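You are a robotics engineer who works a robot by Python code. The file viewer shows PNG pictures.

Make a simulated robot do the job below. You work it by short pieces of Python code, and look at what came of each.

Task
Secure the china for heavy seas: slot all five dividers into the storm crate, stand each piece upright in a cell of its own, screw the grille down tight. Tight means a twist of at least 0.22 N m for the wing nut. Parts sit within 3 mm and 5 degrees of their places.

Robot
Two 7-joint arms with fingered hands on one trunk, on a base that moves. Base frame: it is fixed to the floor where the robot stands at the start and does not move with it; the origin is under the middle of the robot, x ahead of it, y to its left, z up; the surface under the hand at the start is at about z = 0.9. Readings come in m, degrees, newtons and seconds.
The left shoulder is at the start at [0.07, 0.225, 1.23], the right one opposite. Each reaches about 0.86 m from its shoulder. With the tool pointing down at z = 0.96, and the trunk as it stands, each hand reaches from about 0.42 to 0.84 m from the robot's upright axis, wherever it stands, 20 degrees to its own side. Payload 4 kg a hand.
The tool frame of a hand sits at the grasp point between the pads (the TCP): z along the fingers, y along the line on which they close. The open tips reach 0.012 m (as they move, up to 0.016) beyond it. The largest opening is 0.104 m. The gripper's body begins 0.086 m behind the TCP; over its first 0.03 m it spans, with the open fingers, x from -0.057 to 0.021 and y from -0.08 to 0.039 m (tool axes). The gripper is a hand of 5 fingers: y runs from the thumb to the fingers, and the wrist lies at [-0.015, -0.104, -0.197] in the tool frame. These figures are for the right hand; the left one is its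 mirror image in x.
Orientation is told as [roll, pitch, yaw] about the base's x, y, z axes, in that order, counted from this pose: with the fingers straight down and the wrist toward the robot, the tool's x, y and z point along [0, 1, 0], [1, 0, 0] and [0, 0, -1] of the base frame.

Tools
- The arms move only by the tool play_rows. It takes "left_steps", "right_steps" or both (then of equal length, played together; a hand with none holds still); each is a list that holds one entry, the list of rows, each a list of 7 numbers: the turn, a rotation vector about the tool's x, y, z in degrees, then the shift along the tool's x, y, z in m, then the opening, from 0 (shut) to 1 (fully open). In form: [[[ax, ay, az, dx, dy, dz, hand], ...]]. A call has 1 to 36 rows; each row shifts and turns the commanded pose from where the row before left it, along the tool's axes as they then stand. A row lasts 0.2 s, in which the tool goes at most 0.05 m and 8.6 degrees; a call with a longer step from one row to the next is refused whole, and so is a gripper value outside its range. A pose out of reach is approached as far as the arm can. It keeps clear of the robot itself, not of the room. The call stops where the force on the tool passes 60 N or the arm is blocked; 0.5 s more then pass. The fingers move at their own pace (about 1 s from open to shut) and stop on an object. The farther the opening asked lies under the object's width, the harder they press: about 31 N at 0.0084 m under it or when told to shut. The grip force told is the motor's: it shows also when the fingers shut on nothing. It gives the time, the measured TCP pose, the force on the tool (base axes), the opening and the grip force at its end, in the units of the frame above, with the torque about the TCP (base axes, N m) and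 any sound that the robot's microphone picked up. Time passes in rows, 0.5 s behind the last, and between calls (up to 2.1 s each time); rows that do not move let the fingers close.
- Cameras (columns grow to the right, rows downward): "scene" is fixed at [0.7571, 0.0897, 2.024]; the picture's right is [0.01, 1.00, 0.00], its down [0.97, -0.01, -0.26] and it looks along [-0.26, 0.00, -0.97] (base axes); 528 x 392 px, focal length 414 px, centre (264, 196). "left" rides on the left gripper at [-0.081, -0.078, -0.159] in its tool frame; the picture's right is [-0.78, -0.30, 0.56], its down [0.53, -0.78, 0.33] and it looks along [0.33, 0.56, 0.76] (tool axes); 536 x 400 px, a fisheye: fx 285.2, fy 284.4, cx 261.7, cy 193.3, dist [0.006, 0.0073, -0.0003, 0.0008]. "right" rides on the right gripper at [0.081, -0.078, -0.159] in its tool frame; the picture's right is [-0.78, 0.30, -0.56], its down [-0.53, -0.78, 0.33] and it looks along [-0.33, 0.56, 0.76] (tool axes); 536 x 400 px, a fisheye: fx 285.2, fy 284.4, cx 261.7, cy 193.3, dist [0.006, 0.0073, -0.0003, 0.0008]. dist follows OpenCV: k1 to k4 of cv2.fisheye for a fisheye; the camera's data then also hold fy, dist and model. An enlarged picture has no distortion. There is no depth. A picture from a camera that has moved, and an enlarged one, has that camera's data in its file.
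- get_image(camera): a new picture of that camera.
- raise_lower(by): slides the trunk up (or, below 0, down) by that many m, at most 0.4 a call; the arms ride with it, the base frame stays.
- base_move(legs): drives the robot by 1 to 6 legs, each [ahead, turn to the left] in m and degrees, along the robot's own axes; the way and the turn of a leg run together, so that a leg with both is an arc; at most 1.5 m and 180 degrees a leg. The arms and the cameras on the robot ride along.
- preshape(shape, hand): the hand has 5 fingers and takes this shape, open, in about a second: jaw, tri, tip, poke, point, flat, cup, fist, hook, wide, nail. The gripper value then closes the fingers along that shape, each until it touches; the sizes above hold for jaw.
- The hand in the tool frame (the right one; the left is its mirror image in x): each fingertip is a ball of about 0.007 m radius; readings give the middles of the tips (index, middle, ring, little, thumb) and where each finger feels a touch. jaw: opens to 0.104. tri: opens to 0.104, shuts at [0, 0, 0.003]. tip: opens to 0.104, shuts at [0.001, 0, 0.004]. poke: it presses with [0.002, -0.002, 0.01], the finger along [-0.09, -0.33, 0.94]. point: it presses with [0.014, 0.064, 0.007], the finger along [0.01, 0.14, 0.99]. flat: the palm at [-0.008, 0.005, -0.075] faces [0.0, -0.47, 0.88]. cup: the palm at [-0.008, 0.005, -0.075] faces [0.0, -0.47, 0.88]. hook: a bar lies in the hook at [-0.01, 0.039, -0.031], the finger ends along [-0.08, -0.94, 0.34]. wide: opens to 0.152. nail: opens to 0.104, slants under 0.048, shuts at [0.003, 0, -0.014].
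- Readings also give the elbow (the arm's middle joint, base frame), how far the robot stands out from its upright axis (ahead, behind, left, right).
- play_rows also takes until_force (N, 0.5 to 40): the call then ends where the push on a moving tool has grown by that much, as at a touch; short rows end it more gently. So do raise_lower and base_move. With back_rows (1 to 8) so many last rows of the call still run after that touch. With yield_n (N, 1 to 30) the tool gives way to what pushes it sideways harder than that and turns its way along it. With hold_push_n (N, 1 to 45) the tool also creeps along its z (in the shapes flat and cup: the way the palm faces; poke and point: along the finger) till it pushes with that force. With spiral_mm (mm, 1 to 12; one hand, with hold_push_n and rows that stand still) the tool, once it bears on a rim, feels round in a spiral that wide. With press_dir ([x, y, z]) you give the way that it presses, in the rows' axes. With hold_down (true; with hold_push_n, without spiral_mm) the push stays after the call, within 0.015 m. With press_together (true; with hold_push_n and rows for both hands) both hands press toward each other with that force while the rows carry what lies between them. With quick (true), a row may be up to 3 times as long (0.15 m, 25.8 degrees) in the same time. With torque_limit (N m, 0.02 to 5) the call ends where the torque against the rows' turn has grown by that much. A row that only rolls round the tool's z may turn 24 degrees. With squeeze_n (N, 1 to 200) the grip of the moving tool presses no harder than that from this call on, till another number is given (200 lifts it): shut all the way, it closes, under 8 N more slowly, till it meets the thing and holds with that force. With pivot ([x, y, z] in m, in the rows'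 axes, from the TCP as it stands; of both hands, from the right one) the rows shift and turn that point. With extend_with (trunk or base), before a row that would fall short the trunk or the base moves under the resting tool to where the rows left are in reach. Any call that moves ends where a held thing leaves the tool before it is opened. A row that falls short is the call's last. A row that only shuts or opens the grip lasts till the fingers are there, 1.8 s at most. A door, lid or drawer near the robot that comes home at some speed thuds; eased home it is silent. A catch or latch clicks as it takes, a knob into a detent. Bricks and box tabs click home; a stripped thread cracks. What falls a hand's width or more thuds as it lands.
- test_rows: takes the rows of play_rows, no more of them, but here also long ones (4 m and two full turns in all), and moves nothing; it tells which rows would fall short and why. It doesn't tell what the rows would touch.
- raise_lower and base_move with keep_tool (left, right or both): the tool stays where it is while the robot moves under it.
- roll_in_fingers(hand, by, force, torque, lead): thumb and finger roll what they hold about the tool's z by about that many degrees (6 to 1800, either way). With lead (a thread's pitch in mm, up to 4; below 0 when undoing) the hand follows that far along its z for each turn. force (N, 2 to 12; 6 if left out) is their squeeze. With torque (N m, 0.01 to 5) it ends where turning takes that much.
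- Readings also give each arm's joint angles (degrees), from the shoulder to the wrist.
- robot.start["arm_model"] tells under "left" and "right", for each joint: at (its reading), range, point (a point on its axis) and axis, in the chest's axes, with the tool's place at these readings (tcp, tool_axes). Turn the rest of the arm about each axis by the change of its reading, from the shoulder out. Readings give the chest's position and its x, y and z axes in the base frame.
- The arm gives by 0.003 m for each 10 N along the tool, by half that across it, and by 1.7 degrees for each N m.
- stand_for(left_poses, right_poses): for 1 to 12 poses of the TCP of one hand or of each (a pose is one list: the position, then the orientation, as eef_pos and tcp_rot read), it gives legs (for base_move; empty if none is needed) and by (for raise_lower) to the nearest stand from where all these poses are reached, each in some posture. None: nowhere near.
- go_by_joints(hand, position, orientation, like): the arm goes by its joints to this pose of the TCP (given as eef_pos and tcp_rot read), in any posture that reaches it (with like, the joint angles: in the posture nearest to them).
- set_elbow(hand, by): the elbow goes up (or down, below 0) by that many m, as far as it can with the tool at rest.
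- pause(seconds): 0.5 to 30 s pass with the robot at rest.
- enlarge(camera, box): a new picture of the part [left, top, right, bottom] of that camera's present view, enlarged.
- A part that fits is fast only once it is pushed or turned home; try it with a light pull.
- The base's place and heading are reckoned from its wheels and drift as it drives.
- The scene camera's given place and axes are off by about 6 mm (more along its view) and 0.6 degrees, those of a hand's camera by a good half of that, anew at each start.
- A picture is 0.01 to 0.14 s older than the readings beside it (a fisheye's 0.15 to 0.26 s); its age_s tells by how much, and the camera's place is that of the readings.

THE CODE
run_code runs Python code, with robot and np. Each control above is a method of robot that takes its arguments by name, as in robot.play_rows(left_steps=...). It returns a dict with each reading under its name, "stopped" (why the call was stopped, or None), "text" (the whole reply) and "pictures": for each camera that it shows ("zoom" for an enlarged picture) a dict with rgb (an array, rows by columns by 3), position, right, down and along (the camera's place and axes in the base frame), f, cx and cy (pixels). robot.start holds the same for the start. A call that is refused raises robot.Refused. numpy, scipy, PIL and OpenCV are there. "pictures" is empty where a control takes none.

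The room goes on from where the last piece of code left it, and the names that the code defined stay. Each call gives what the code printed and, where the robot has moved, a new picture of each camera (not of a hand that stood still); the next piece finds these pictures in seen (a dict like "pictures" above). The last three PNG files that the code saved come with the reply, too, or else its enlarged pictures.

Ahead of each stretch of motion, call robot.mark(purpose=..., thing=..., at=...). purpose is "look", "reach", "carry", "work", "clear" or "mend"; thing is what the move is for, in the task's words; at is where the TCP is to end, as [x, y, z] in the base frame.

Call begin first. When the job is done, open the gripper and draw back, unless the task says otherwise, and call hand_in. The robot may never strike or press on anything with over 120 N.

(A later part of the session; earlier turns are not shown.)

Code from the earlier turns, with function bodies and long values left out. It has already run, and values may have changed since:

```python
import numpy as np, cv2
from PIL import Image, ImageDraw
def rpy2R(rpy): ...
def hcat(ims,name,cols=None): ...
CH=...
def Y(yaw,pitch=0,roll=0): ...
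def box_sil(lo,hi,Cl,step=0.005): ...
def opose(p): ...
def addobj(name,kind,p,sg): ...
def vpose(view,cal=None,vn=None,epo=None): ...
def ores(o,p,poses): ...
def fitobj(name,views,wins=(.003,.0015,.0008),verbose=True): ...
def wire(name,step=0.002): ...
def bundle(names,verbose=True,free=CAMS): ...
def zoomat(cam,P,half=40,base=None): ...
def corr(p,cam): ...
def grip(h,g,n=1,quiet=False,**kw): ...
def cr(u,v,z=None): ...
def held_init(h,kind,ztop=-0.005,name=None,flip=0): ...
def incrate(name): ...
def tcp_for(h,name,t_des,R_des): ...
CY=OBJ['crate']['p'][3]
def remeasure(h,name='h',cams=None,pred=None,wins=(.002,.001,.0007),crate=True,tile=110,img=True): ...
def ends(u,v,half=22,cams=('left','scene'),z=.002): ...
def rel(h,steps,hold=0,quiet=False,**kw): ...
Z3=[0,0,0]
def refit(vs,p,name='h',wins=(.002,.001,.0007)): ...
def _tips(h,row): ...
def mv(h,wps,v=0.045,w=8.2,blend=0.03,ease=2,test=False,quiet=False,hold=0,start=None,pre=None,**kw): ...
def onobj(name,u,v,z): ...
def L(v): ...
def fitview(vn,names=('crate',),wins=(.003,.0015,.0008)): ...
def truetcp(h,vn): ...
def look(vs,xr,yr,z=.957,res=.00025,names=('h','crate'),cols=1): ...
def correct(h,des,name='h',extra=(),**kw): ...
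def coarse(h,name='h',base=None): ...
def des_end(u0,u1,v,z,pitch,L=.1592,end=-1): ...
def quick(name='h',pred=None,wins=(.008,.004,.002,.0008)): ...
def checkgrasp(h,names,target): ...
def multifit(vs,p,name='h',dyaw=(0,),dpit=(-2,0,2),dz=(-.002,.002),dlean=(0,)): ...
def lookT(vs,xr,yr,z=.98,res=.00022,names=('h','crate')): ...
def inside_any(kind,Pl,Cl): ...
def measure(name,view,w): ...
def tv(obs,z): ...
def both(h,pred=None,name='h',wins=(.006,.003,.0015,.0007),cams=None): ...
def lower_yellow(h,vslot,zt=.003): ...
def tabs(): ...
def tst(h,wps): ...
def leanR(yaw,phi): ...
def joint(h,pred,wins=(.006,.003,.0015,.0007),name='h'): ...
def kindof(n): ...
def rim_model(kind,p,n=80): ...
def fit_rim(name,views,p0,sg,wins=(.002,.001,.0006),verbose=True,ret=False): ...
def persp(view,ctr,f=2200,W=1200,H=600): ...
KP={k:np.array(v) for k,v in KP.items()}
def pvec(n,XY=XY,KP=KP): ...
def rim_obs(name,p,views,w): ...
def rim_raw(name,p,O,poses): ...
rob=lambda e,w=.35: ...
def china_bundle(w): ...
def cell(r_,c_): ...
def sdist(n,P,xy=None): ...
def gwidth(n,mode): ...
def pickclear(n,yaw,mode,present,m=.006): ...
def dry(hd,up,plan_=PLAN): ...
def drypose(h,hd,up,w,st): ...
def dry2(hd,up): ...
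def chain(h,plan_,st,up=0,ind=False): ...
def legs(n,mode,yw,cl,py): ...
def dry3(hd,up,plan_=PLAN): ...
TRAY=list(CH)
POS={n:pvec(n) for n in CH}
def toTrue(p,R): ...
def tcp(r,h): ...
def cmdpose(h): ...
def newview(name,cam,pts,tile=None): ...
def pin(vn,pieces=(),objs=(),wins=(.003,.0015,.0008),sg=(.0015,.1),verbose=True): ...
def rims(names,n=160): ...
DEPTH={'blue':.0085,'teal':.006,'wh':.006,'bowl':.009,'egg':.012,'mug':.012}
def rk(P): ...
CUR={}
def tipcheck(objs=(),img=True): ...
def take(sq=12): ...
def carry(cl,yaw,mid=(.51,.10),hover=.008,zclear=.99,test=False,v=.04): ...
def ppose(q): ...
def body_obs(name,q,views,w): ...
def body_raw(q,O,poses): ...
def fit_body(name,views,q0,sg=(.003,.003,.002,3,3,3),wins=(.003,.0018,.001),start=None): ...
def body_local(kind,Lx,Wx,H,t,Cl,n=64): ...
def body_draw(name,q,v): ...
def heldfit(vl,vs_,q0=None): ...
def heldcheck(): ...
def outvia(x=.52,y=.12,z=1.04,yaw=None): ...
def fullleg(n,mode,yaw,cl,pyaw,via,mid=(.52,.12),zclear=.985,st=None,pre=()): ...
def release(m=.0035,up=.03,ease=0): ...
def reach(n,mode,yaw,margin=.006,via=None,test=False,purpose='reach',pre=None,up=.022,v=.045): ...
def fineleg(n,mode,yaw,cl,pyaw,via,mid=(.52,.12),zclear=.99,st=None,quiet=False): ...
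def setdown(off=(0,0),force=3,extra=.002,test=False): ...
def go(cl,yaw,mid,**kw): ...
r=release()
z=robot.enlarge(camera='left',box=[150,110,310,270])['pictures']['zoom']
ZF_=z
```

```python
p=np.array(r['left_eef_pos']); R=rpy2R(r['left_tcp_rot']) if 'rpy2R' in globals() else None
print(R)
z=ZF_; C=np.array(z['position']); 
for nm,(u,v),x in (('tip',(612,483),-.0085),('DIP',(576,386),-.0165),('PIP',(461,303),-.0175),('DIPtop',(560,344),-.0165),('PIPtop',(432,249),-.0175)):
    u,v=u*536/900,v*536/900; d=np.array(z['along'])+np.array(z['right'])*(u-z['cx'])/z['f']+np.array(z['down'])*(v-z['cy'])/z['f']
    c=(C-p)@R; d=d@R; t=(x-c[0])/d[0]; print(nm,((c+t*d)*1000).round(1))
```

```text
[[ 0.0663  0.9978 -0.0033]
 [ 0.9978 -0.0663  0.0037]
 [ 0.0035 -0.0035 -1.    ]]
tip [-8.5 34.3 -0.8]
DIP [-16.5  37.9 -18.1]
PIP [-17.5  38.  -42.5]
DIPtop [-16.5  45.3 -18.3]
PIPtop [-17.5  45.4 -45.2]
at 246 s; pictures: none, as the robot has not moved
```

```python
y=POS['teal3'][3]; print(POS['teal3'],pickclear('teal3',y,'l',TRAY))
p0=cmdpose('left')[0]
ok=fineleg('teal3','l',y,(2,1),CY-90,[(p0+[.01,-.02,.04],None,None),((.56,-.05,1.05),None,None)],mid=(.53,.1))
if ok:
    r=reach('teal3','l',y,via=[(p0+[.01,-.02,.04],None,None),((.56,-.05,1.05),None,.85)])
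    if r is not None and not r['stopped']: tipcheck(); print(r['left_joint angles'])
```

```text
[ 0.6225 -0.301   0.964   0.1305  0.087   0.043   0.0035] (np.float64(58.3), 'mug', 'f1')
teal3 (2, 1) -94 16 20 | every row is in reach
15 every row is in reach
left pos [ 0.6262 -0.3006  0.9834] rot [0.0, 0.0, 0.1] F [0.8, 0.3, -0.9] M [-0.02, 0.02, -0.02] w 0.0949 g 0.0
t 249.6 stopped None
L62 shift mm [-0.12 -1.    0.56] deg [ 0.02  0.   -0.03] n 95 med 0.04
rim points found {'bowl2': 0, 'mug': 15, 'teal3': 77}
gap fingers 6.3 thumb 4.6 | sideways -1.9 | tips over rim [15.9 16.6 18.5] rot [0.  0.  0.1]
to go [ -0.8   1.9 -22.4]
[59.6, 20.8, -79.4, 62.5, 26.7, -75.9, 93.8]
at 250 s; pictures: scene, left, a.png
```

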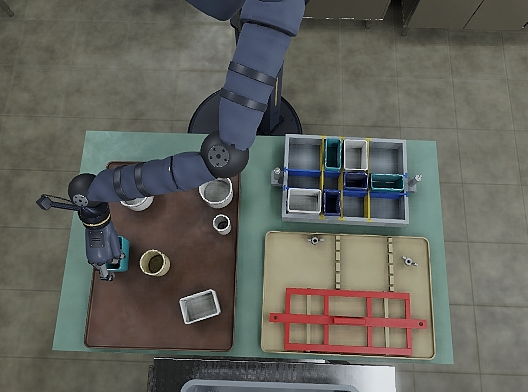

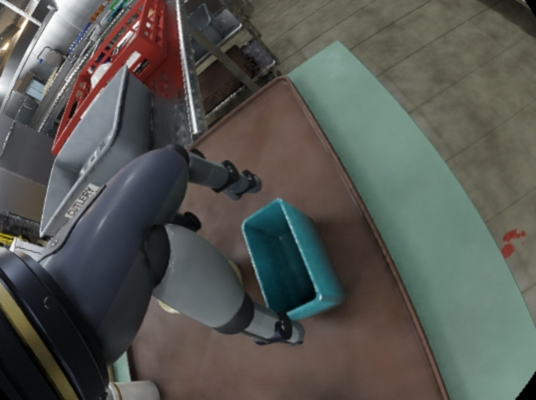

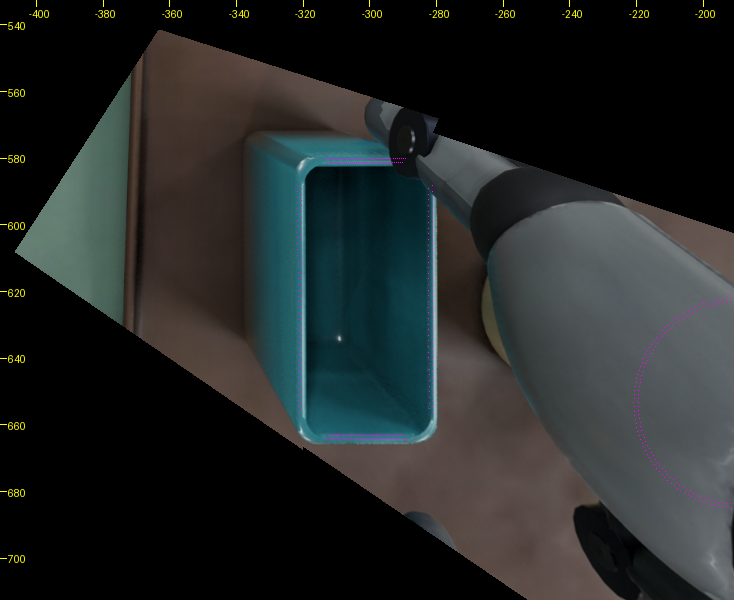

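```python
r=go((2,1),CY-90,(.53,.08),zclear=1.005)
```

```text
left pos [ 0.6244 -0.2974  0.9624] rot [0.0, -0.1, 0.1] F [0.1, 0.2, 0.5] M [-0.02, 0.0, 0.0] w 0.0949 g 0.1
t 251.1 stopped None
left pos [ 0.6247 -0.2974  0.9624] rot [0.0, -0.1, 0.1] F [0.7, 0.1, 0.5] M [0.02, -0.01, -0.02] w 0.0855 g 9.9
t 252.0 stopped None
tips [[-0.0073, 0.0518, 0.0047], [0.0078, 0.0483, 0.0034], [0.001, -0.0513, 0.0021]] touch [None, [0.0079, 0.0419, 0.0038], None, None, [-0.0002, -0.044, 0.0007]]
20 every row is in reach
left pos [0.4319 0.1956 1.0205] rot [-0.2, -0.2, -93.5] F [-0.6, -0.2, -1.2] M [-0.02, -0.03, -0.01] w 0.0847 g 12.1
t 256.8 stopped None
touch [[-0.0083, 0.0431, 0.0014], [0.0075, 0.0426, 0.0039], None, None, [-0.0001, -0.0443, 0.0012]]
L63 shift mm [ 0.8  -0.15 -0.27] deg [-0.01 -0.02  0.01] n 105 med 0.11
inliers [19, 39, 38, 22] | tcp-cell [ 0.4  0.4 65.9] | top-cell [-1.5  0.9 65.2] | bottom-cell [0.7 1.4 5.8] | yaw err 0.29 tilt [ 0.38 -2.15]
[72.7, 118.3, -124.4, 117.0, 133.2, -30.2, -98.8]
at 257 s; pictures: scene, left, a.png
```

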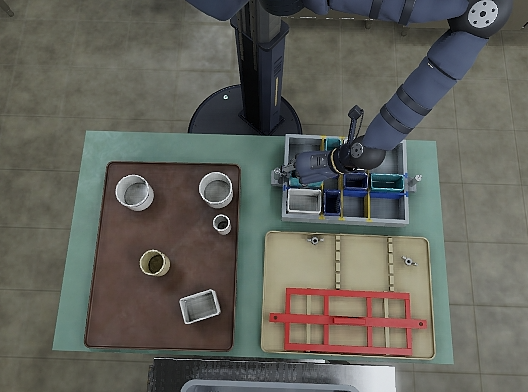

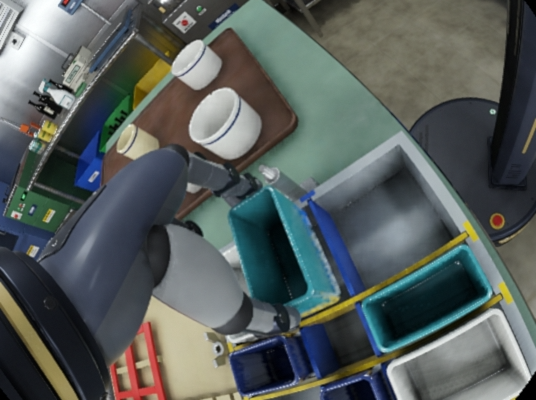

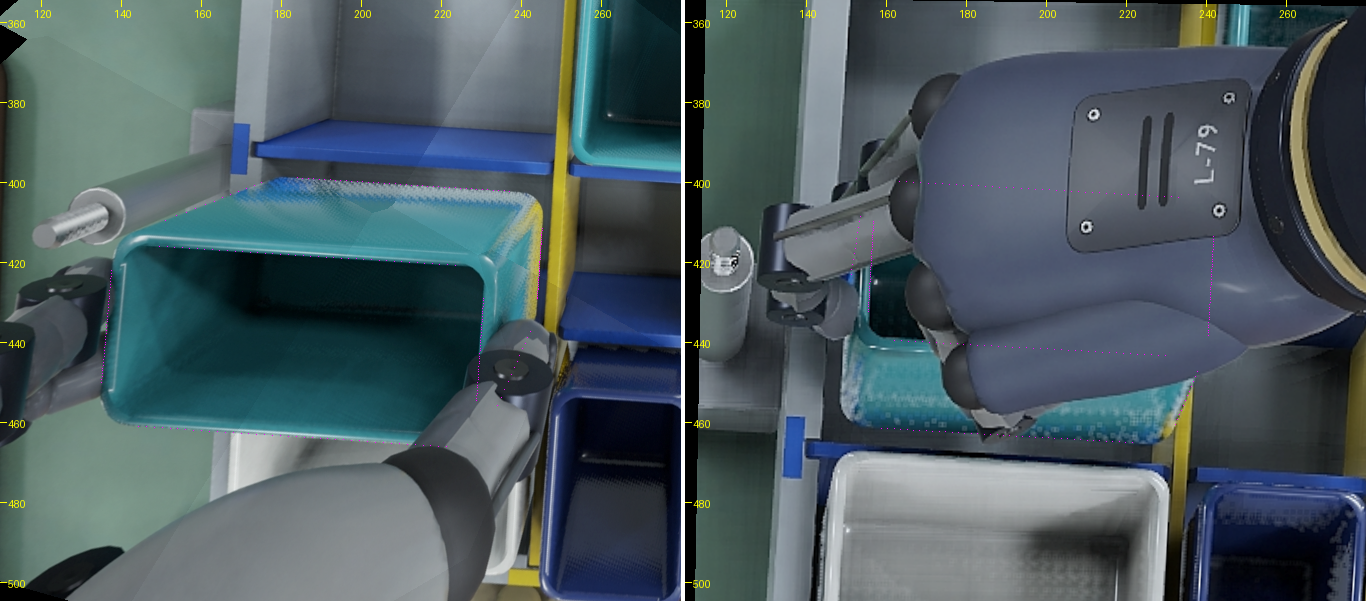

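```python
print(r['left_fingertips'],r['left_touch'])
a=zoomat('scene',np.array(r['left_eef_pos'])+[0,-.03,.02],32); b=robot.enlarge(camera='left',box=[160,120,320,280])['pictures']['zoom']
hcat([Image.fromarray(np.array(x['rgb']).astype(np.uint8)).resize((700,700),Image.LANCZOS) for x in (a,b)],'a.png')
```

```text
[[-0.008, 0.0501, 0.0056], [0.0078, 0.0483, 0.0034], [0.0246, -0.0039, -0.0658], [0.0361, -0.0051, -0.0702], [0.0, -0.0487, 0.003]] [[-0.0083, 0.0431, 0.0014], [0.0075, 0.0426, 0.0039], None, None, [-0.0001, -0.0443, 0.0012]]
at 257 s; pictures: a.png
```

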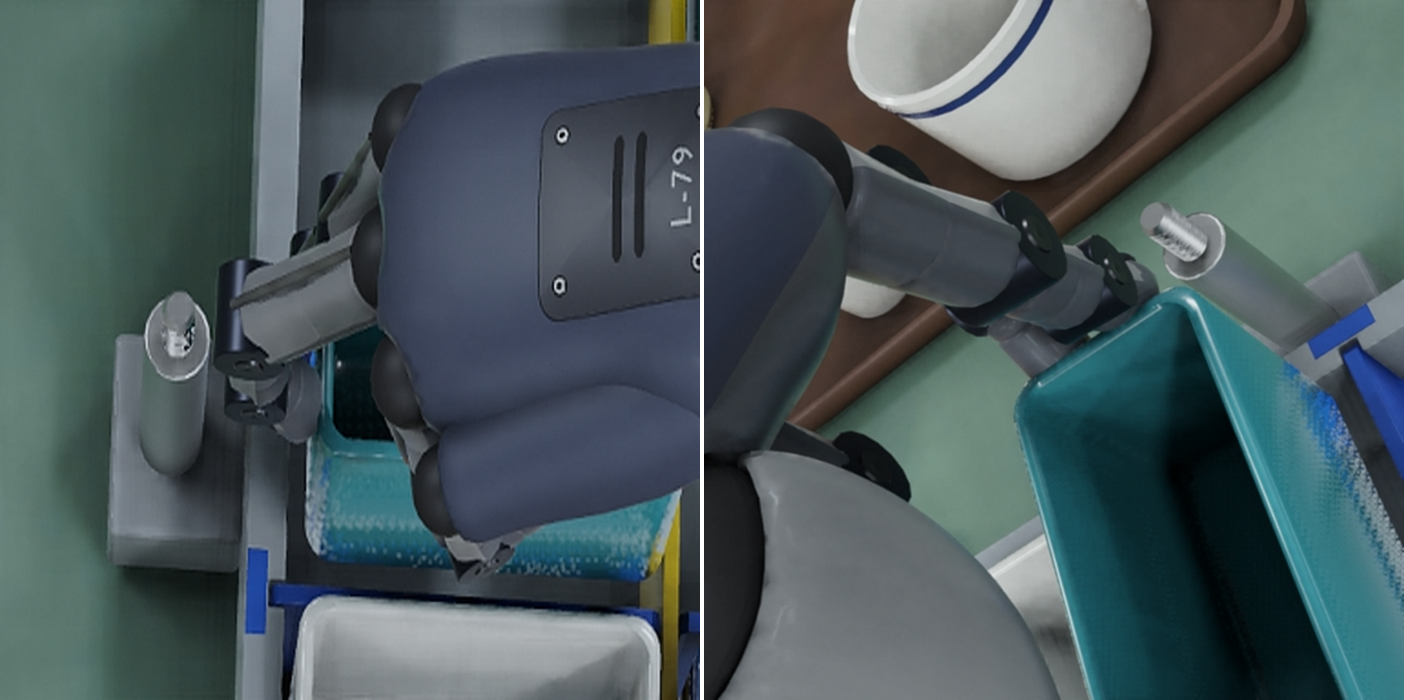

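```python
r=setdown(off=(0,.0004))
```

```text
19 every row is in reach
left pos [0.4337 0.1935 0.9687] rot [-2.1, -0.4, -93.9] F [0.4, 0.5, 0.0] M [-0.05, -0.01, 0.02] w 0.0847 g 11.9
t 260.8 stopped None
went down 52.3 of 50.8 mm [[-0.0079, 0.0427, -0.0002], [0.0072, 0.0431, 0.0035], None, None, [-0.0005, -0.0439, 0.0002]] 0.0847 meanF [-0.07, 0.22, -0.07]
at 261 s; pictures: scene, left, a.png
```

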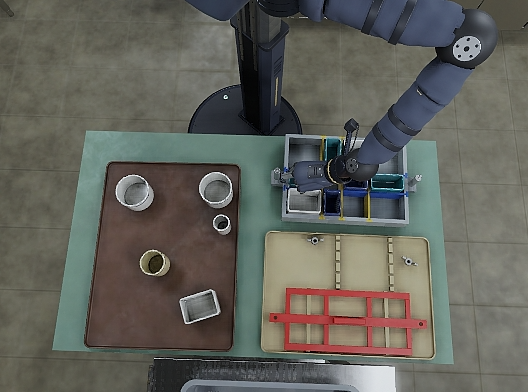

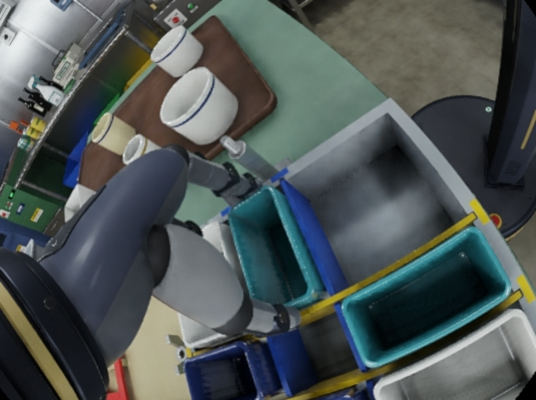

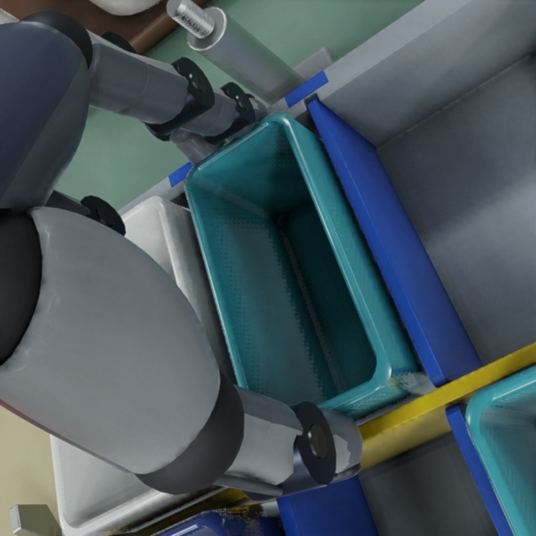

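```python
r=release(m=.0025); print(r['left_joint angles'])
y=POS['wh3'][3]-180; print(POS['wh3'],pickclear('wh3',y,'l',TRAY))
p0=cmdpose('left')[0]
via=[(p0+[.005,.0,.05],None,None),((.60,.06,1.06),Y(-85),None)]
ok=fineleg('wh3','l',y,(3,4),CY-90,via,mid=(.61,.2))
```

```text
left pos [0.4332 0.195  0.9982] rot [-2.0, -0.2, -94.1] F [-0.4, 0.4, -0.2] M [0.04, -0.01, 0.0] w 0.0921 g 0.0
t 262.6 stopped None
[76.5, 114.6, -130.0, 113.0, 135.5, -30.3, -101.1]
[  0.7569  -0.0793   0.9639 106.7557   0.0871   0.0631   0.0035] (np.float64(91.6), 'mug', 'f2')
wh3 (3, 4) -94 15 20 | every row is in reach
at 263 s; pictures: scene, left
```

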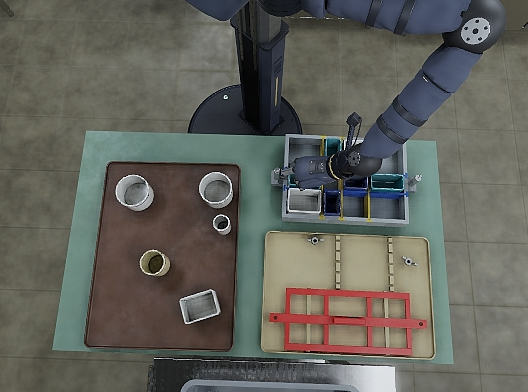

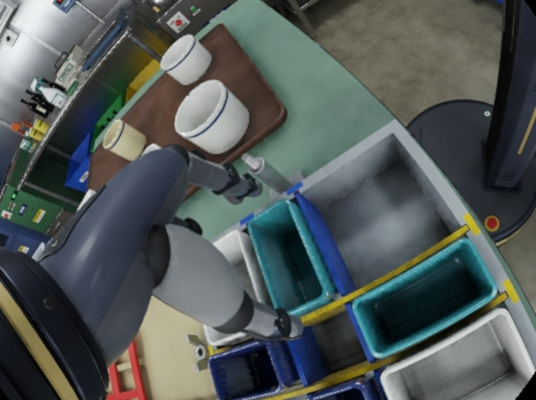

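```python
r=reach('wh3','l',y,via=via)
if r is not None and not r['stopped']: tipcheck(); print(r['left_joint angles'],r['left_fingertips'])
```

```text
14 every row is in reach
left pos [ 0.7594 -0.0772  0.9844] rot [0.0, 0.0, -73.2] F [0.1, -0.4, 0.9] M [0.0, -0.01, 0.0] w 0.0982 g 0.0
t 266.2 stopped None
L64 shift mm [0.4  0.84 0.95] deg [-0.02 -0.04 -0.04] n 149 med 0.07
rim points found {'mug': 79, 'wh3': 68}
gap fingers 5.0 thumb 7.8 | sideways 1.2 | tips over rim [17.6 17.6 19.8] rot [  0.   -0.  -73.2]
to go [ -0.8  -1.7 -23.7]
[63.6, 53.5, -91.3, 49.9, 128.3, -36.6, -59.3] [[-0.009, 0.0551, 0.0044], [0.0079, 0.0578, 0.0044], [0.0249, -0.0077, -0.056], [0.0361, -0.0085, -0.062], [-0.0004, -0.0581, 0.0022]]
at 266 s; pictures: scene, left, a.png
```

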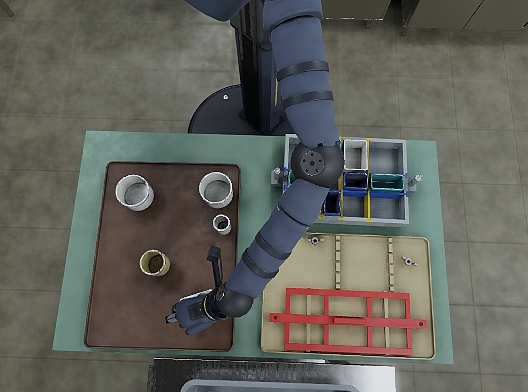

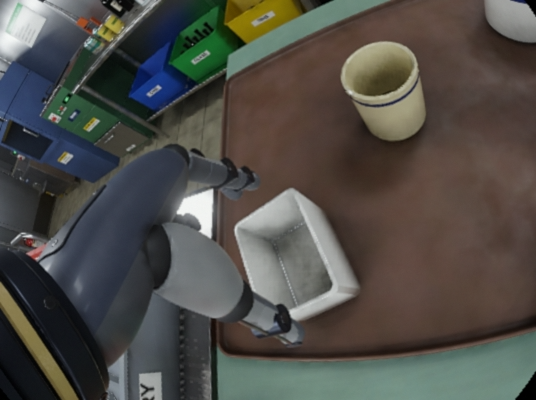

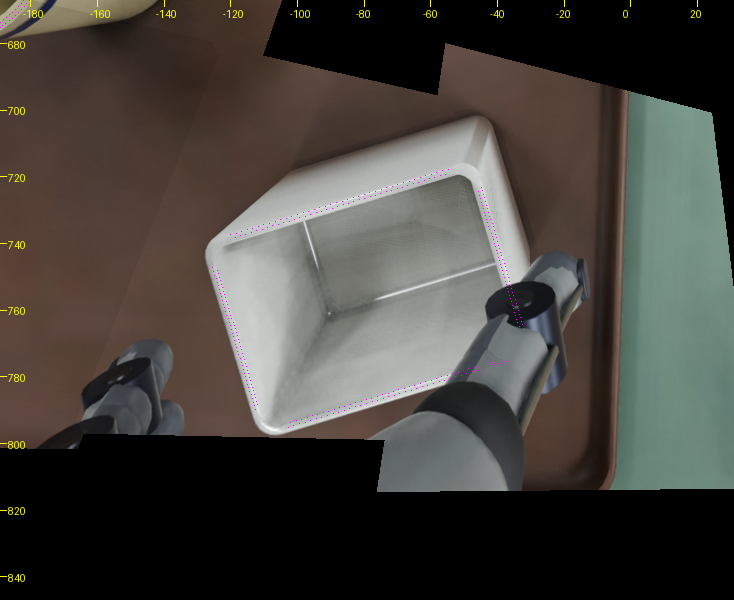

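```python
def take(sq=12):
    d=CUR['d']; dz=d[2]; n=int(np.ceil(-dz/.005)); st=[(np.array([d[0]/2,d[1]/2,0])*(i<2)+[0,0,dz/n],Z3) for i in range(n)]
    r=rel('left',st,until_force=3)
    if r['stopped']: return r
    r=grip('left',0,n=3,squeeze_n=sq); print('tips',[r['left_fingertips'][i] for i in (0,1,4)],'touch',r['left_touch']); return r
r=go((3,4),CY-90,(.62,.2))
```

```text
left pos [ 0.7591 -0.0804  0.9612] rot [0.0, 0.0, -73.2] F [1.1, 0.0, -0.3] M [0.02, -0.03, -0.01] w 0.0982 g 0.1
t 267.8 stopped None
left pos [ 0.7584 -0.081   0.9621] rot [-0.1, 0.0, -73.2] F [-0.4, 0.7, 0.8] M [-0.03, 0.0, -0.03] w 0.0921 g 11.8
t 269.8 stopped None
tips [[-0.0084, 0.0509, 0.0056], [0.008, 0.0467, 0.004], [-0.0005, -0.0511, 0.0045]] touch [[-0.0083, 0.0423, -0.0022], [0.0082, 0.042, 0.0042], None, None, [-0.0013, -0.0451, -0.002]]
19 every row is in reach
left pos [0.5078 0.4097 1.0206] rot [0.1, 0.1, -93.9] F [0.2, -0.2, -2.4] M [0.0, 0.0, 0.01] w 0.0922 g 12.2
t 274.3 stopped None
touch [[-0.0077, 0.0423, -0.0007], [0.009, 0.0407, 0.0047], None, None, [-0.0003, -0.0443, -0.002]]
L65 shift mm [ 2.14 -0.97  0.05] deg [ 0.02 -0.05 -0.01] n 206 med 0.10
inliers [13, 34, 56, 33] | tcp-cell [ 1.6 -1.7 66.3] | top-cell [ 2.1  1.3 67. ] | bottom-cell [3.6 1.7 7.7] | yaw err 0.37 tilt [ 0.31 -1.44]
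[95.1, 120.6, -131.6, 69.1, 139.9, -70.8, -124.2]
at 274 s; pictures: scene, left, a.png
```

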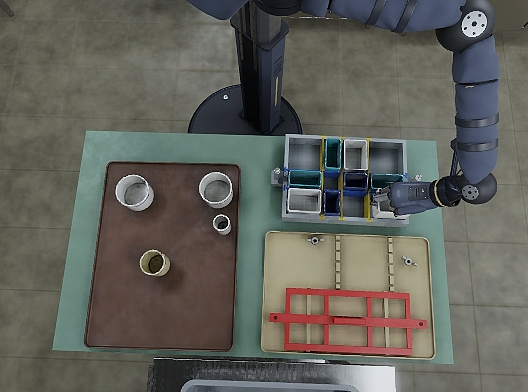

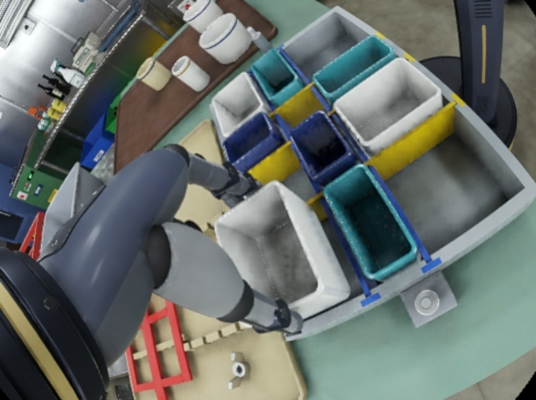

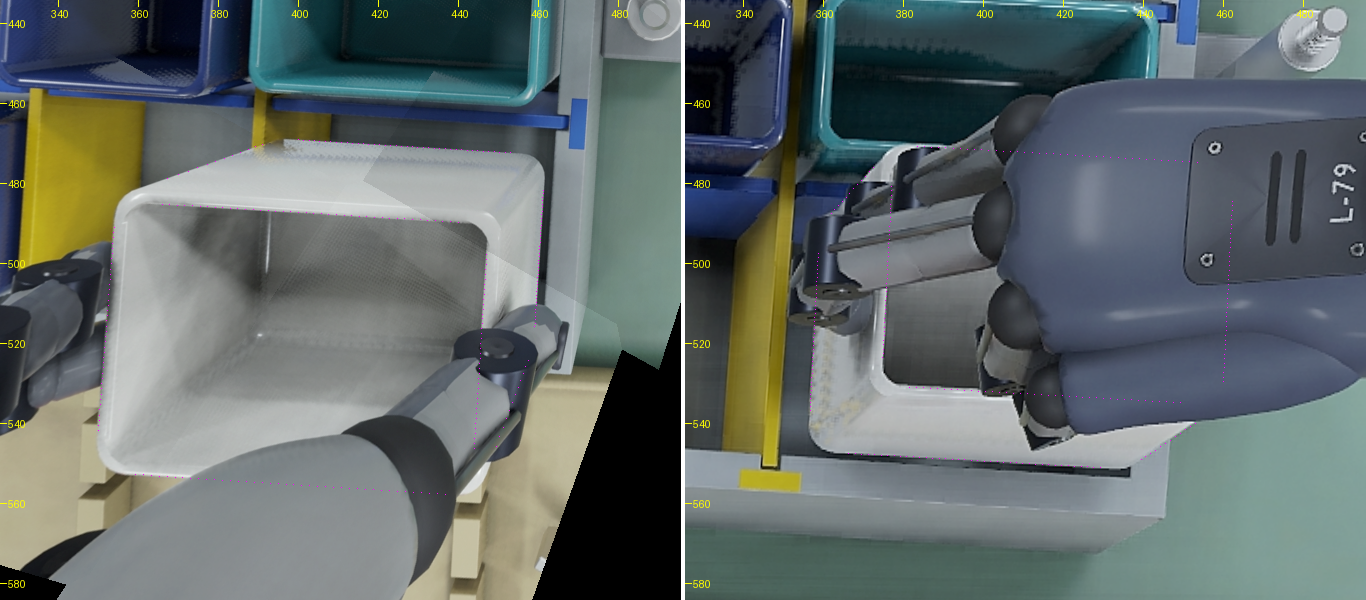

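```python
r=setdown()
```

```text
18 every row is in reach
left pos [0.5052 0.4084 0.9678] rot [-1.3, -0.6, -93.7] F [0.9, -0.5, -1.2] M [-0.05, 0.0, -0.03] w 0.0924 g 12.3
t 278.0 stopped stopped in row 16 (left hand): the force on the tool changed by as much as was asked; the commanded pose now lies on the row's line, as far along as the tool got
went down 52.1 of 52.7 mm [[-0.0077, 0.042, -0.0011], [0.0082, 0.042, 0.0047], None, None, [-0.0002, -0.0455, -0.0017]] 0.0924 meanF None
at 278 s; pictures: scene, left, a.png
```

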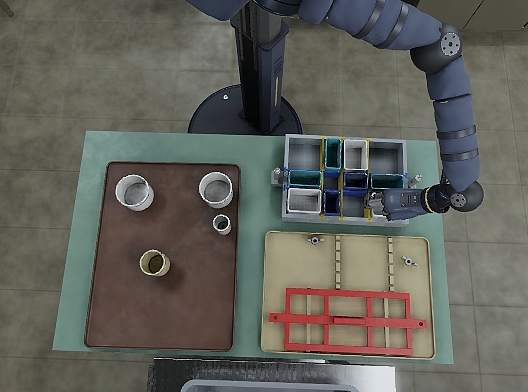

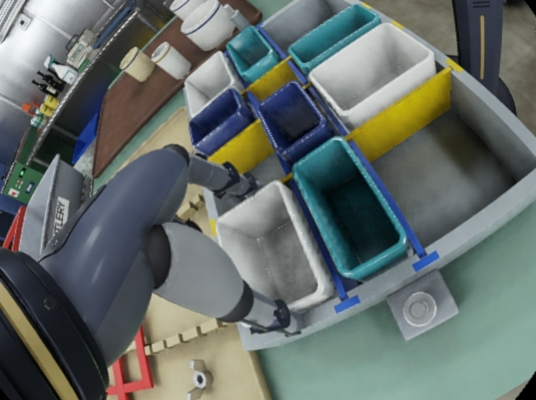

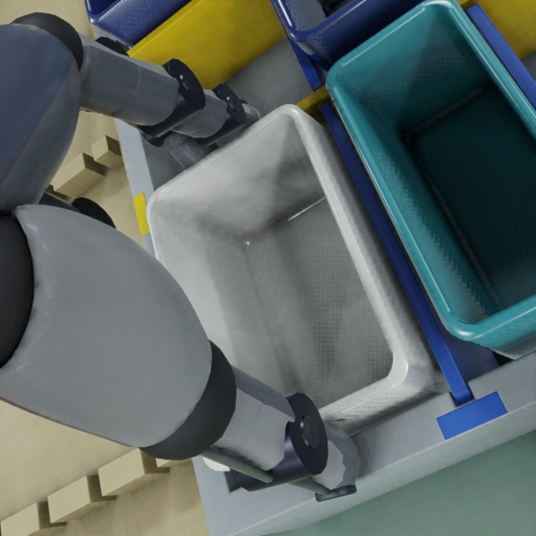

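```python
r=release(m=.0055); print(r['left_joint angles']); print({k:np.round(KP[k],4) for k in KP}); print(CH)
p0=cmdpose('left')[0]
for y in (-48.75,-70,-94):
    print(y,pickclear('bowl1',y,'c',TRAY))
    for py in (CY-45,CY-135):
        fineleg('bowl1','c',y,(1,4),py,[(p0+[.005,-.01,.045],None,None),((.52,.15,1.05),Y((y-94)/2),None)],mid=(.50,.13),zclear=1.005)
```

```text
left pos [0.5046 0.4071 0.9976] rot [-1.3, -0.5, -93.7] F [0.1, -0.5, -0.5] M [0.0, -0.04, 0.0] w 0.0944 g 0.0
t 279.7 stopped None
[115.7, 127.3, -132.0, 65.5, 119.8, -80.7, -117.2]
{'bowl': array([0.9672, 0.0869, 0.087 , 0.0036]), 'egg': array([0.9742, 0.043 , 0.043 , 0.0036]), 'mug': array([0.9732, 0.0629, 0.063 , 0.0036]), 'teal': array([0.964 , 0.087 , 0.043 , 0.0035]), 'blue': array([0.9682, 0.0626, 0.0425, 0.0031]), 'wh': array([0.9639, 0.0871, 0.0631, 0.0035])}
{'bowl1': ['c', 0.4528, -0.0431, 0.962, 0, 0.087, 0.087], 'bowl2': ['c', 0.459, -0.2645, 0.964, 0, 0.087, 0.087], 'egg': ['c', 0.5479, -0.0261, 0.973, 0, 0.042, 0.042], 'mug': ['c', 0.6484, -0.1973, 0.971, 0, 0.063, 0.063], 'teal1': ['r', 0.44, -0.1387, 0.966, -17.5, 0.085, 0.042], 'teal2': ['r', 0.6395, -0.0598, 0.965, 86.3, 0.085, 0.042], 'teal3': ['r', 0.622, -0.2995, 0.961, 0.3, 0.085, 0.042], 'blue1': ['r', 0.565, -0.224, 0.966, 79, 0.063, 0.042], 'blue2': ['r', 0.7567, -0.1699, 0.966, 4, 0.063, 0.042], 'wh1': ['r', 0.5576, -0.1155, 0.957, 72.2, 0.087, 0.064], 'wh2': ['r', 0.755, -0.2577, 0.958, 35.3, 0.087, 0.064], 'wh3': ['r', 0.7565, -0.0775, 0.959, 107, 0.087, 0.064]}
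-48.75 (np.float64(44.6), 'egg', 'f1')
bowl1 (1, 4) -49 15 20 | every row is in reach
bowl1 (1, 4) -139 15 20 | every row is in reach
-70 (np.float64(65.5), 'egg', 'f1')
bowl1 (1, 4) -49 15 20 | every row is in reach
bowl1 (1, 4) -139 15 20 | every row is in reach
-94 (np.float64(68.3), 'egg', 'thumb')
bowl1 (1, 4) -49 15 20 | left hand would fall short: row 32 (row 32: joint 2, 5 at its end (1 is at the shoulder); short by 0.01 m and 1.0 degrees; another
bowl1 (1, 4) -139 15 20 | every row is in reach
at 280 s; pictures: scene, left
```

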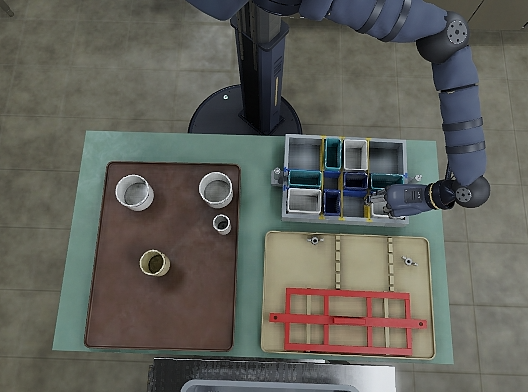

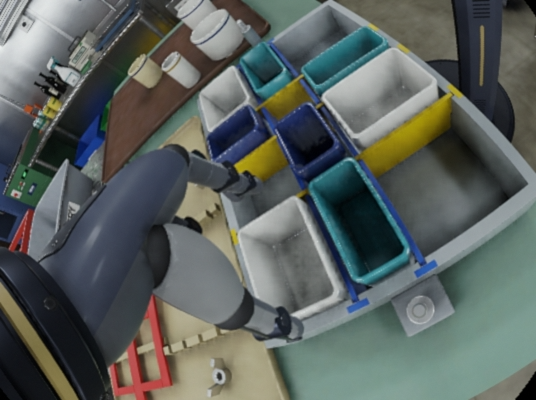

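```python
y=CY-45
r=reach('bowl1','c',y,via=[(p0+[.005,-.01,.045],None,None),((.52,.15,1.05),Y((y-94)/2),None)])
if r is not None and not r['stopped']: tipcheck(); print(r['left_joint angles'],r['left_fingertips'])
```

```text
14 every row is in reach
left pos [ 0.4558 -0.0443  0.9898] rot [0.1, -0.1, -48.8] F [0.3, 0.1, -0.3] M [0.03, 0.01, 0.0] w 0.0978 g 0.0
t 283.9 stopped None
L66 shift mm [ 0.34 -1.38  0.34] deg [-0.02 -0.   -0.02] n 68 med 0.04
rim points found {'bowl1': 60, 'egg': 1}
gap fingers 8.6 thumb 3.5 | sideways -1.3 | tips over rim [19.3 19.1 21.2] rot [  0.1  -0.1 -48.8]
to go [ -0.8   2.8 -29.2]
[73.7, 71.5, -128.0, 128.7, -0.7, -49.4, 96.2] [[-0.0084, 0.0555, 0.0042], [0.0085, 0.0569, 0.0044], [0.0251, -0.0065, -0.0548], [0.0361, -0.0087, -0.0631], [0.0003, -0.0575, 0.0021]]
at 284 s; pictures: scene, left, a.png
```

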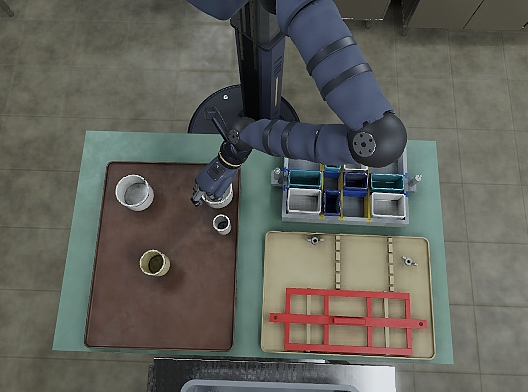

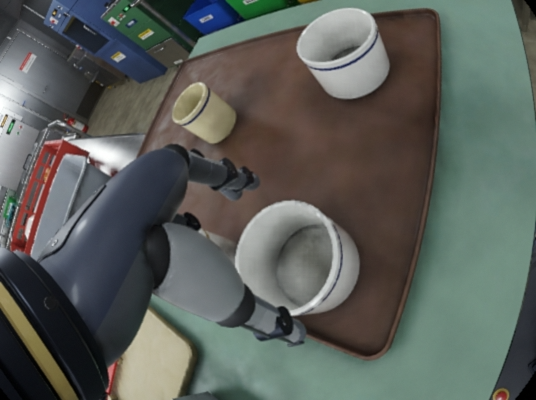

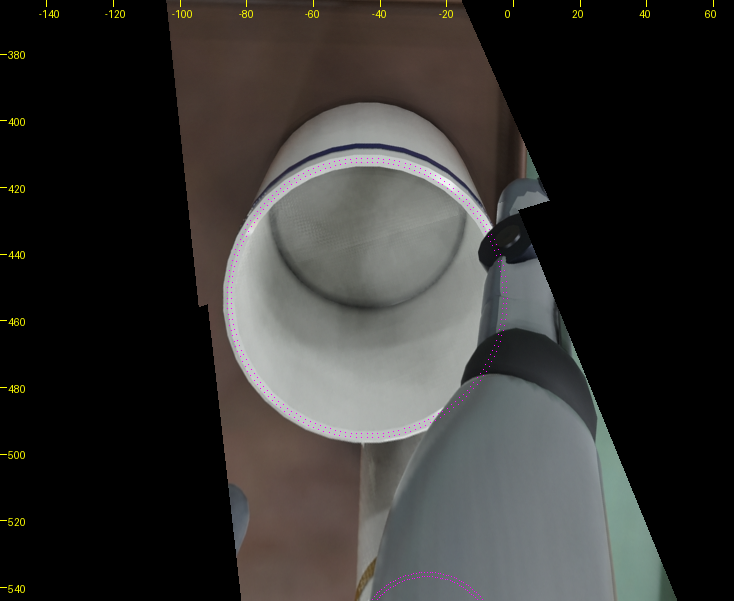

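```python
DEPTH['bowl']=.006; CUR['d'][2]+=.003
r=go((1,4),CY-45,(.50,.13),zclear=1.005)
```

```text
left pos [ 0.4551 -0.0402  0.9624] rot [0.1, -0.1, -49.1] F [0.0, 0.3, 0.3] M [-0.02, 0.03, 0.0] w 0.0978 g 0.0
t 286.1 stopped None
left pos [ 0.4554 -0.0402  0.9622] rot [0.1, -0.2, -48.9] F [-0.7, 0.8, 0.0] M [0.01, 0.03, 0.0] w 0.0832 g 12.1
t 287.6 stopped None
tips [[-0.0083, 0.0498, 0.0052], [0.0098, 0.0475, 0.0039], [0.0003, -0.0451, 0.0018]] touch [[-0.0085, 0.044, -0.0041], [0.0083, 0.044, 0.0045], None, None, [-0.0008, -0.0398, 0.0036]]
19 every row is in reach
left pos [0.3737 0.4211 1.0231] rot [0.2, -0.2, -48.9] F [-0.4, -0.3, -2.4] M [-0.02, 0.0, 0.01] w 0.0832 g 12.6
t 292.3 stopped None
touch [[-0.0096, 0.0443, -0.0028], [0.0077, 0.0439, 0.0036], None, None, [-0.0002, -0.0395, 0.0031]]
L67 shift mm [ 0.7  -0.22 -0.24] deg [0.04 0.08 0.  ] n 179 med 0.09
inliers [31, 42, 48, 18] | tcp-cell [ 1.2  1.7 68.3] | top-cell [ 2.5 -1.8 73.3] | bottom-cell [ 2.8 -0.8 10.7] | yaw err 0.00 tilt [ 0.88 -0.34]
[58.7, 130.6, -142.4, 97.9, 28.0, 38.9, 27.7]
at 292 s; pictures: scene, left, a.png
```

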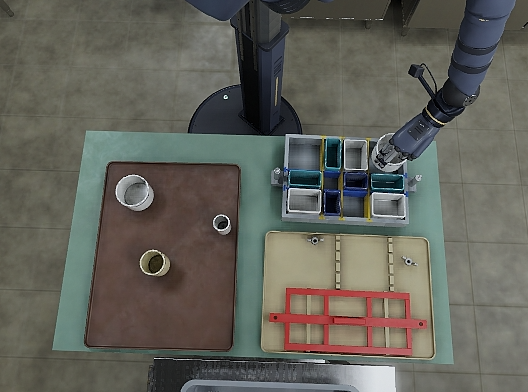

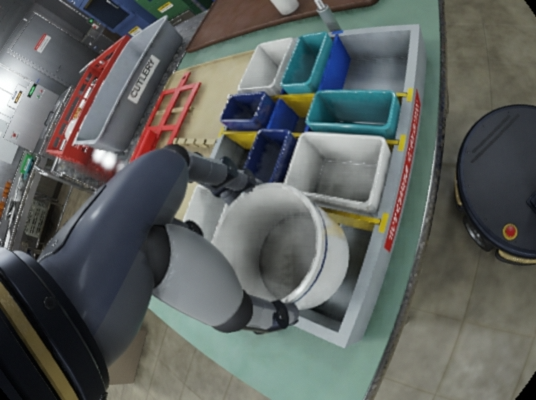

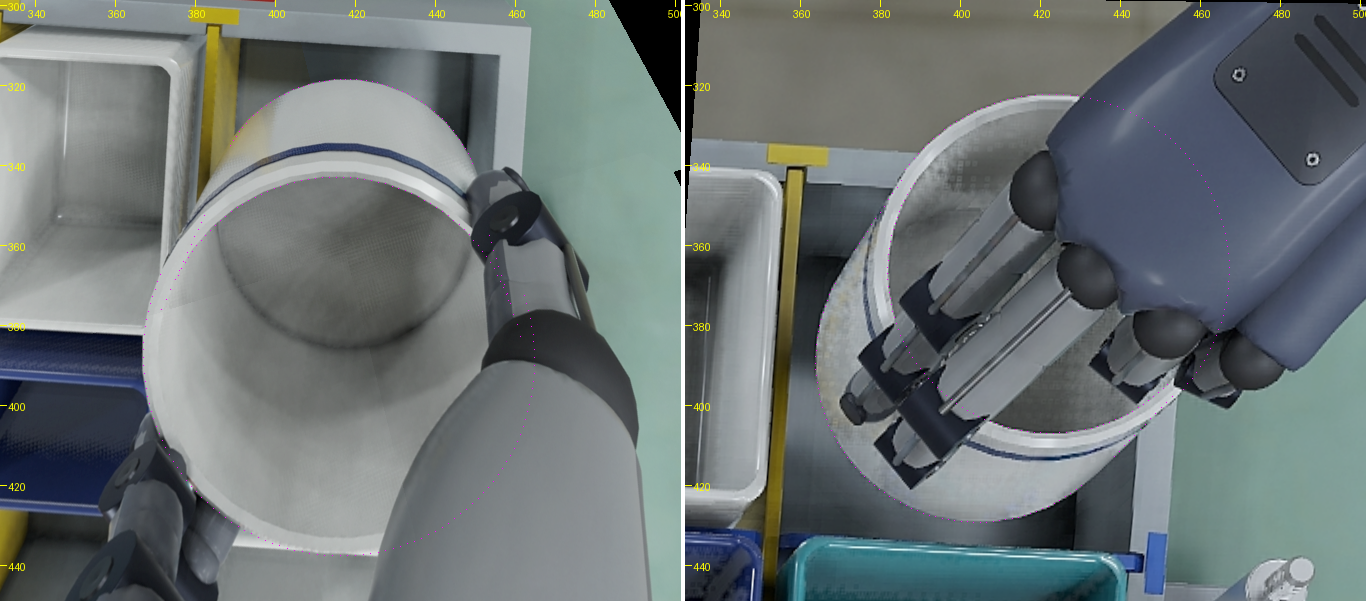

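```python
r=setdown()
```

```text
20 every row is in reach
left pos [0.3715 0.4215 0.9681] rot [0.1, 0.0, -48.9] F [-0.6, 0.1, 0.2] M [-0.05, 0.01, -0.01] w 0.084 g 12.1
t 296.3 stopped stopped in row 17 (left hand): the force on the tool changed by as much as was asked; the commanded pose now lies on the row's line, as far along as the tool got
went down 54.7 of 55.7 mm [[-0.0076, 0.0427, -0.0033], [0.0077, 0.0434, 0.0038], None, None, [-0.0017, -0.0403, 0.0021]] 0.084 meanF None
at 296 s; pictures: scene, left, a.png
```

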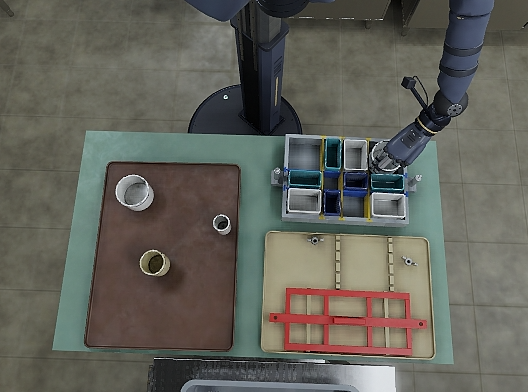

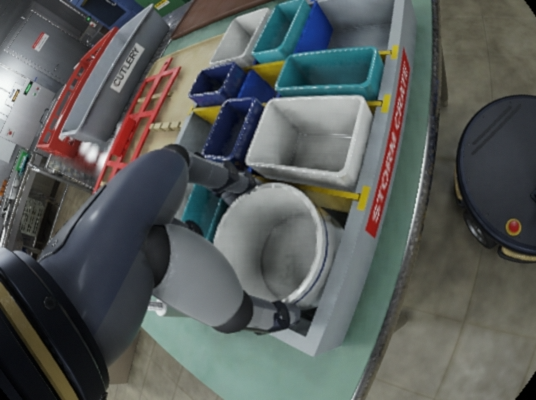

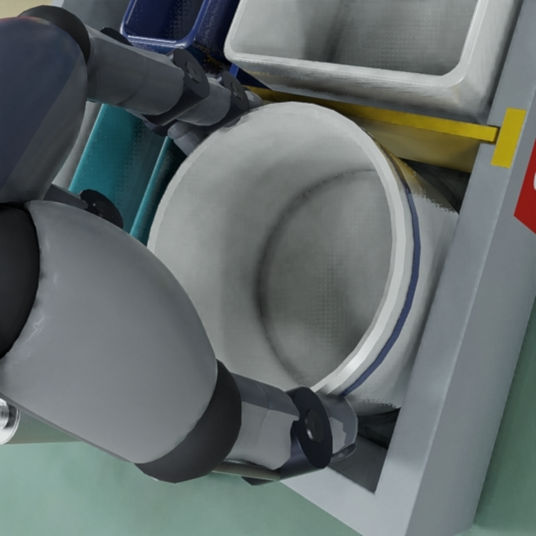

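```python
r=release(m=.0025); print(r['left_joint angles'])
p0=cmdpose('left')[0]
via=[(p0+[.01,-.01,.045],None,None),((.48,.12,1.06),None,None)]
for y,py in ((CY-45,CY-45),(-70,CY-45),(-94,CY-135)):
    fineleg('bowl2','c',y,(1,1),py,via,mid=(.46,-.02),zclear=1.01)
```

```text
left pos [0.3698 0.42   0.9983] rot [0.1, 0.1, -49.0] F [-0.7, -0.1, 0.4] M [0.02, 0.01, 0.0] w 0.0904 g 0.1
t 298.4 stopped None
[76.2, 141.0, -141.5, 95.1, -5.6, 35.2, 51.7]
bowl2 (1, 1) -49 21 10 | left hand would fall short: row 27, 28, 29, 30 (row 27: joint 4 at its end (1 is at the shoulder); short by 0.026 m and 0.0 degree
bowl2 (1, 1) -49 21 10 | left hand would fall short: row 28, 29, 31 (row 28: joint 4 at its end (1 is at the shoulder); short by 0.067 m and 2.0 degrees; a
bowl2 (1, 1) -139 21 10 | every row is in reach
at 298 s; pictures: scene, left
```

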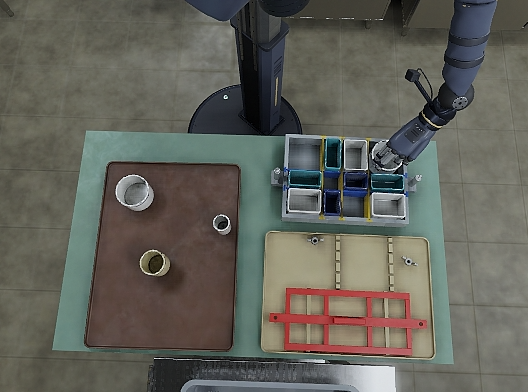

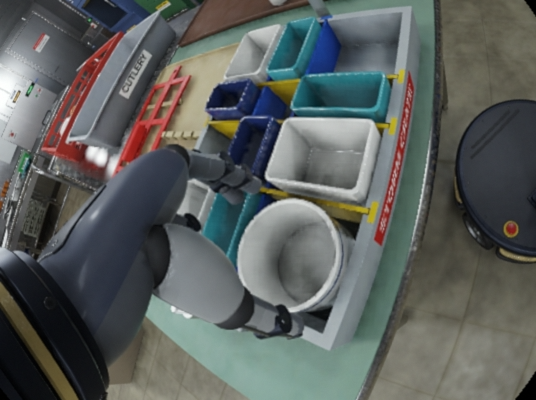

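```python
y=-100
via=[(p0+[.01,-.01,.045],None,None),((.48,.12,1.06),Y(-75),None)]
if fineleg('bowl2','c',y,(1,1),CY-135,via,mid=(.43,-.02),zclear=1.015):
    r=reach('bowl2','c',y,via=via)
    if r is not None and not r['stopped']: tipcheck(); print(r['left_joint angles'],r['left_fingertips'])
```

```text
bowl2 (1, 1) -139 21 10 | left hand would fall short: row 16, 17, 18, 19, 20, 21, 22, 23 (row 16: joint 1, 2 at its end (1 is at the shoulder); short by 0.0
at 298 s; pictures: scene
```

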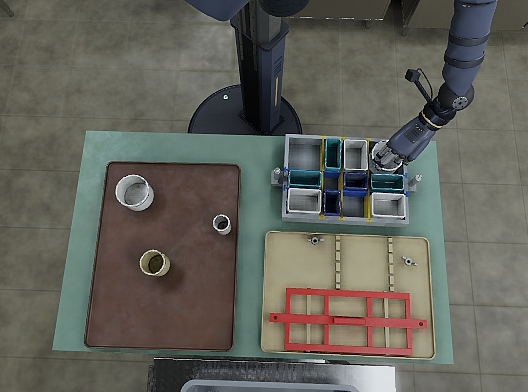

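```python
for y in (-85,-94,-105):
  for v2 in ([((.48,.12,1.06),None,None)],[((.52,.12,1.06),None,None)],[((.45,.12,1.06),None,None)],[((.52,.12,1.06),Y(-70),None)]):
    print(y,v2[0][0],v2[0][1] is None,end=' '); fineleg('bowl2','c',y,(1,1),CY-135,[(p0+[.01,-.01,.045],None,None)]+v2,mid=(.44,-.02),zclear=1.015)
```

```text
-85 (0.48, 0.12, 1.06) True bowl2 (1, 1) -139 21 10 | every row is in reach
-85 (0.52, 0.12, 1.06) True bowl2 (1, 1) -139 21 10 | every row is in reach
-85 (0.45, 0.12, 1.06) True bowl2 (1, 1) -139 21 10 | every row is in reach
-85 (0.52, 0.12, 1.06) False bowl2 (1, 1) -139 21 10 | left hand would fall short: row 17, 18, 19, 20, 21, 22, 23 (row 17: joint 1, 2 at its end (1 is at the shoulder); short by 0.047 m
-94 (0.48, 0.12, 1.06) True bowl2 (1, 1) -139 21 10 | every row is in reach
-94 (0.52, 0.12, 1.06) True bowl2 (1, 1) -139 21 10 | every row is in reach
-94 (0.45, 0.12, 1.06) True bowl2 (1, 1) -139 21 10 | every row is in reach
-94 (0.52, 0.12, 1.06) False bowl2 (1, 1) -139 21 10 | left hand would fall short: row 17, 18, 19, 20, 21, 22, 23 (row 17: joint 1, 2 at its end (1 is at the shoulder); short by 0.046 m
-105 (0.48, 0.12, 1.06) True bowl2 (1, 1) -139 21 10 | every row is in reach
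-105 (0.52, 0.12, 1.06) True bowl2 (1, 1) -139 21 10 | every row is in reach
-105 (0.45, 0.12, 1.06) True bowl2 (1, 1) -139 21 10 | every row is in reach
-105 (0.52, 0.12, 1.06) False bowl2 (1, 1) -139 21 10 | left hand would fall short: row 17, 18, 19, 20, 21, 22, 23, 24 (row 17: joint 1, 2 at its end (1 is at the shoulder); short by 0.0
at 298 s; pictures: scene
```

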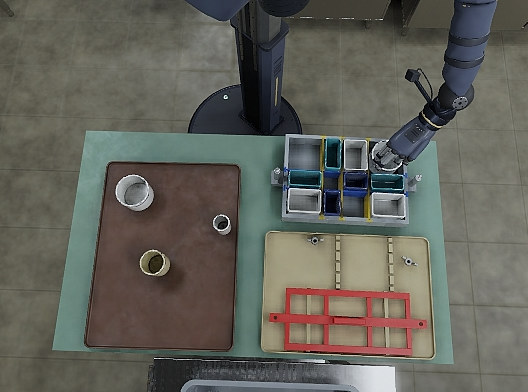

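```python
y=-94
r=reach('bowl2','c',y,via=[(p0+[.01,-.01,.045],None,None),((.48,.12,1.06),None,None)])
if r is not None and not r['stopped']: tipcheck(); print(r['left_joint angles'],r['left_fingertips'])
```

```text
20 every row is in reach
left pos [ 0.4595 -0.2627  0.9901] rot [-0.2, -0.1, -94.0] F [0.4, -0.2, -0.5] M [0.0, -0.01, -0.01] w 0.0971 g 0.1
t 303.1 stopped None
L68 shift mm [-0.93  0.37  0.02] deg [ 0.    0.01 -0.  ] n 55 med 0.04
rim points found {'bowl2': 51}
gap fingers 5.2 thumb 6.8 | sideways -1.8 | tips over rim [19.5 19.2 21. ] rot [ -0.2  -0.1 -94. ]
to go [  1.8  -0.9 -26.2]
[63.7, 43.5, -95.8, 96.0, 60.9, -32.2, 10.2] [[-0.0091, 0.056, 0.004], [0.0084, 0.0566, 0.0042], [0.0248, -0.0069, -0.0558], [0.0373, -0.0083, -0.0617], [-0.0002, -0.0573, 0.0023]]
at 303 s; pictures: scene, left, a.png
```

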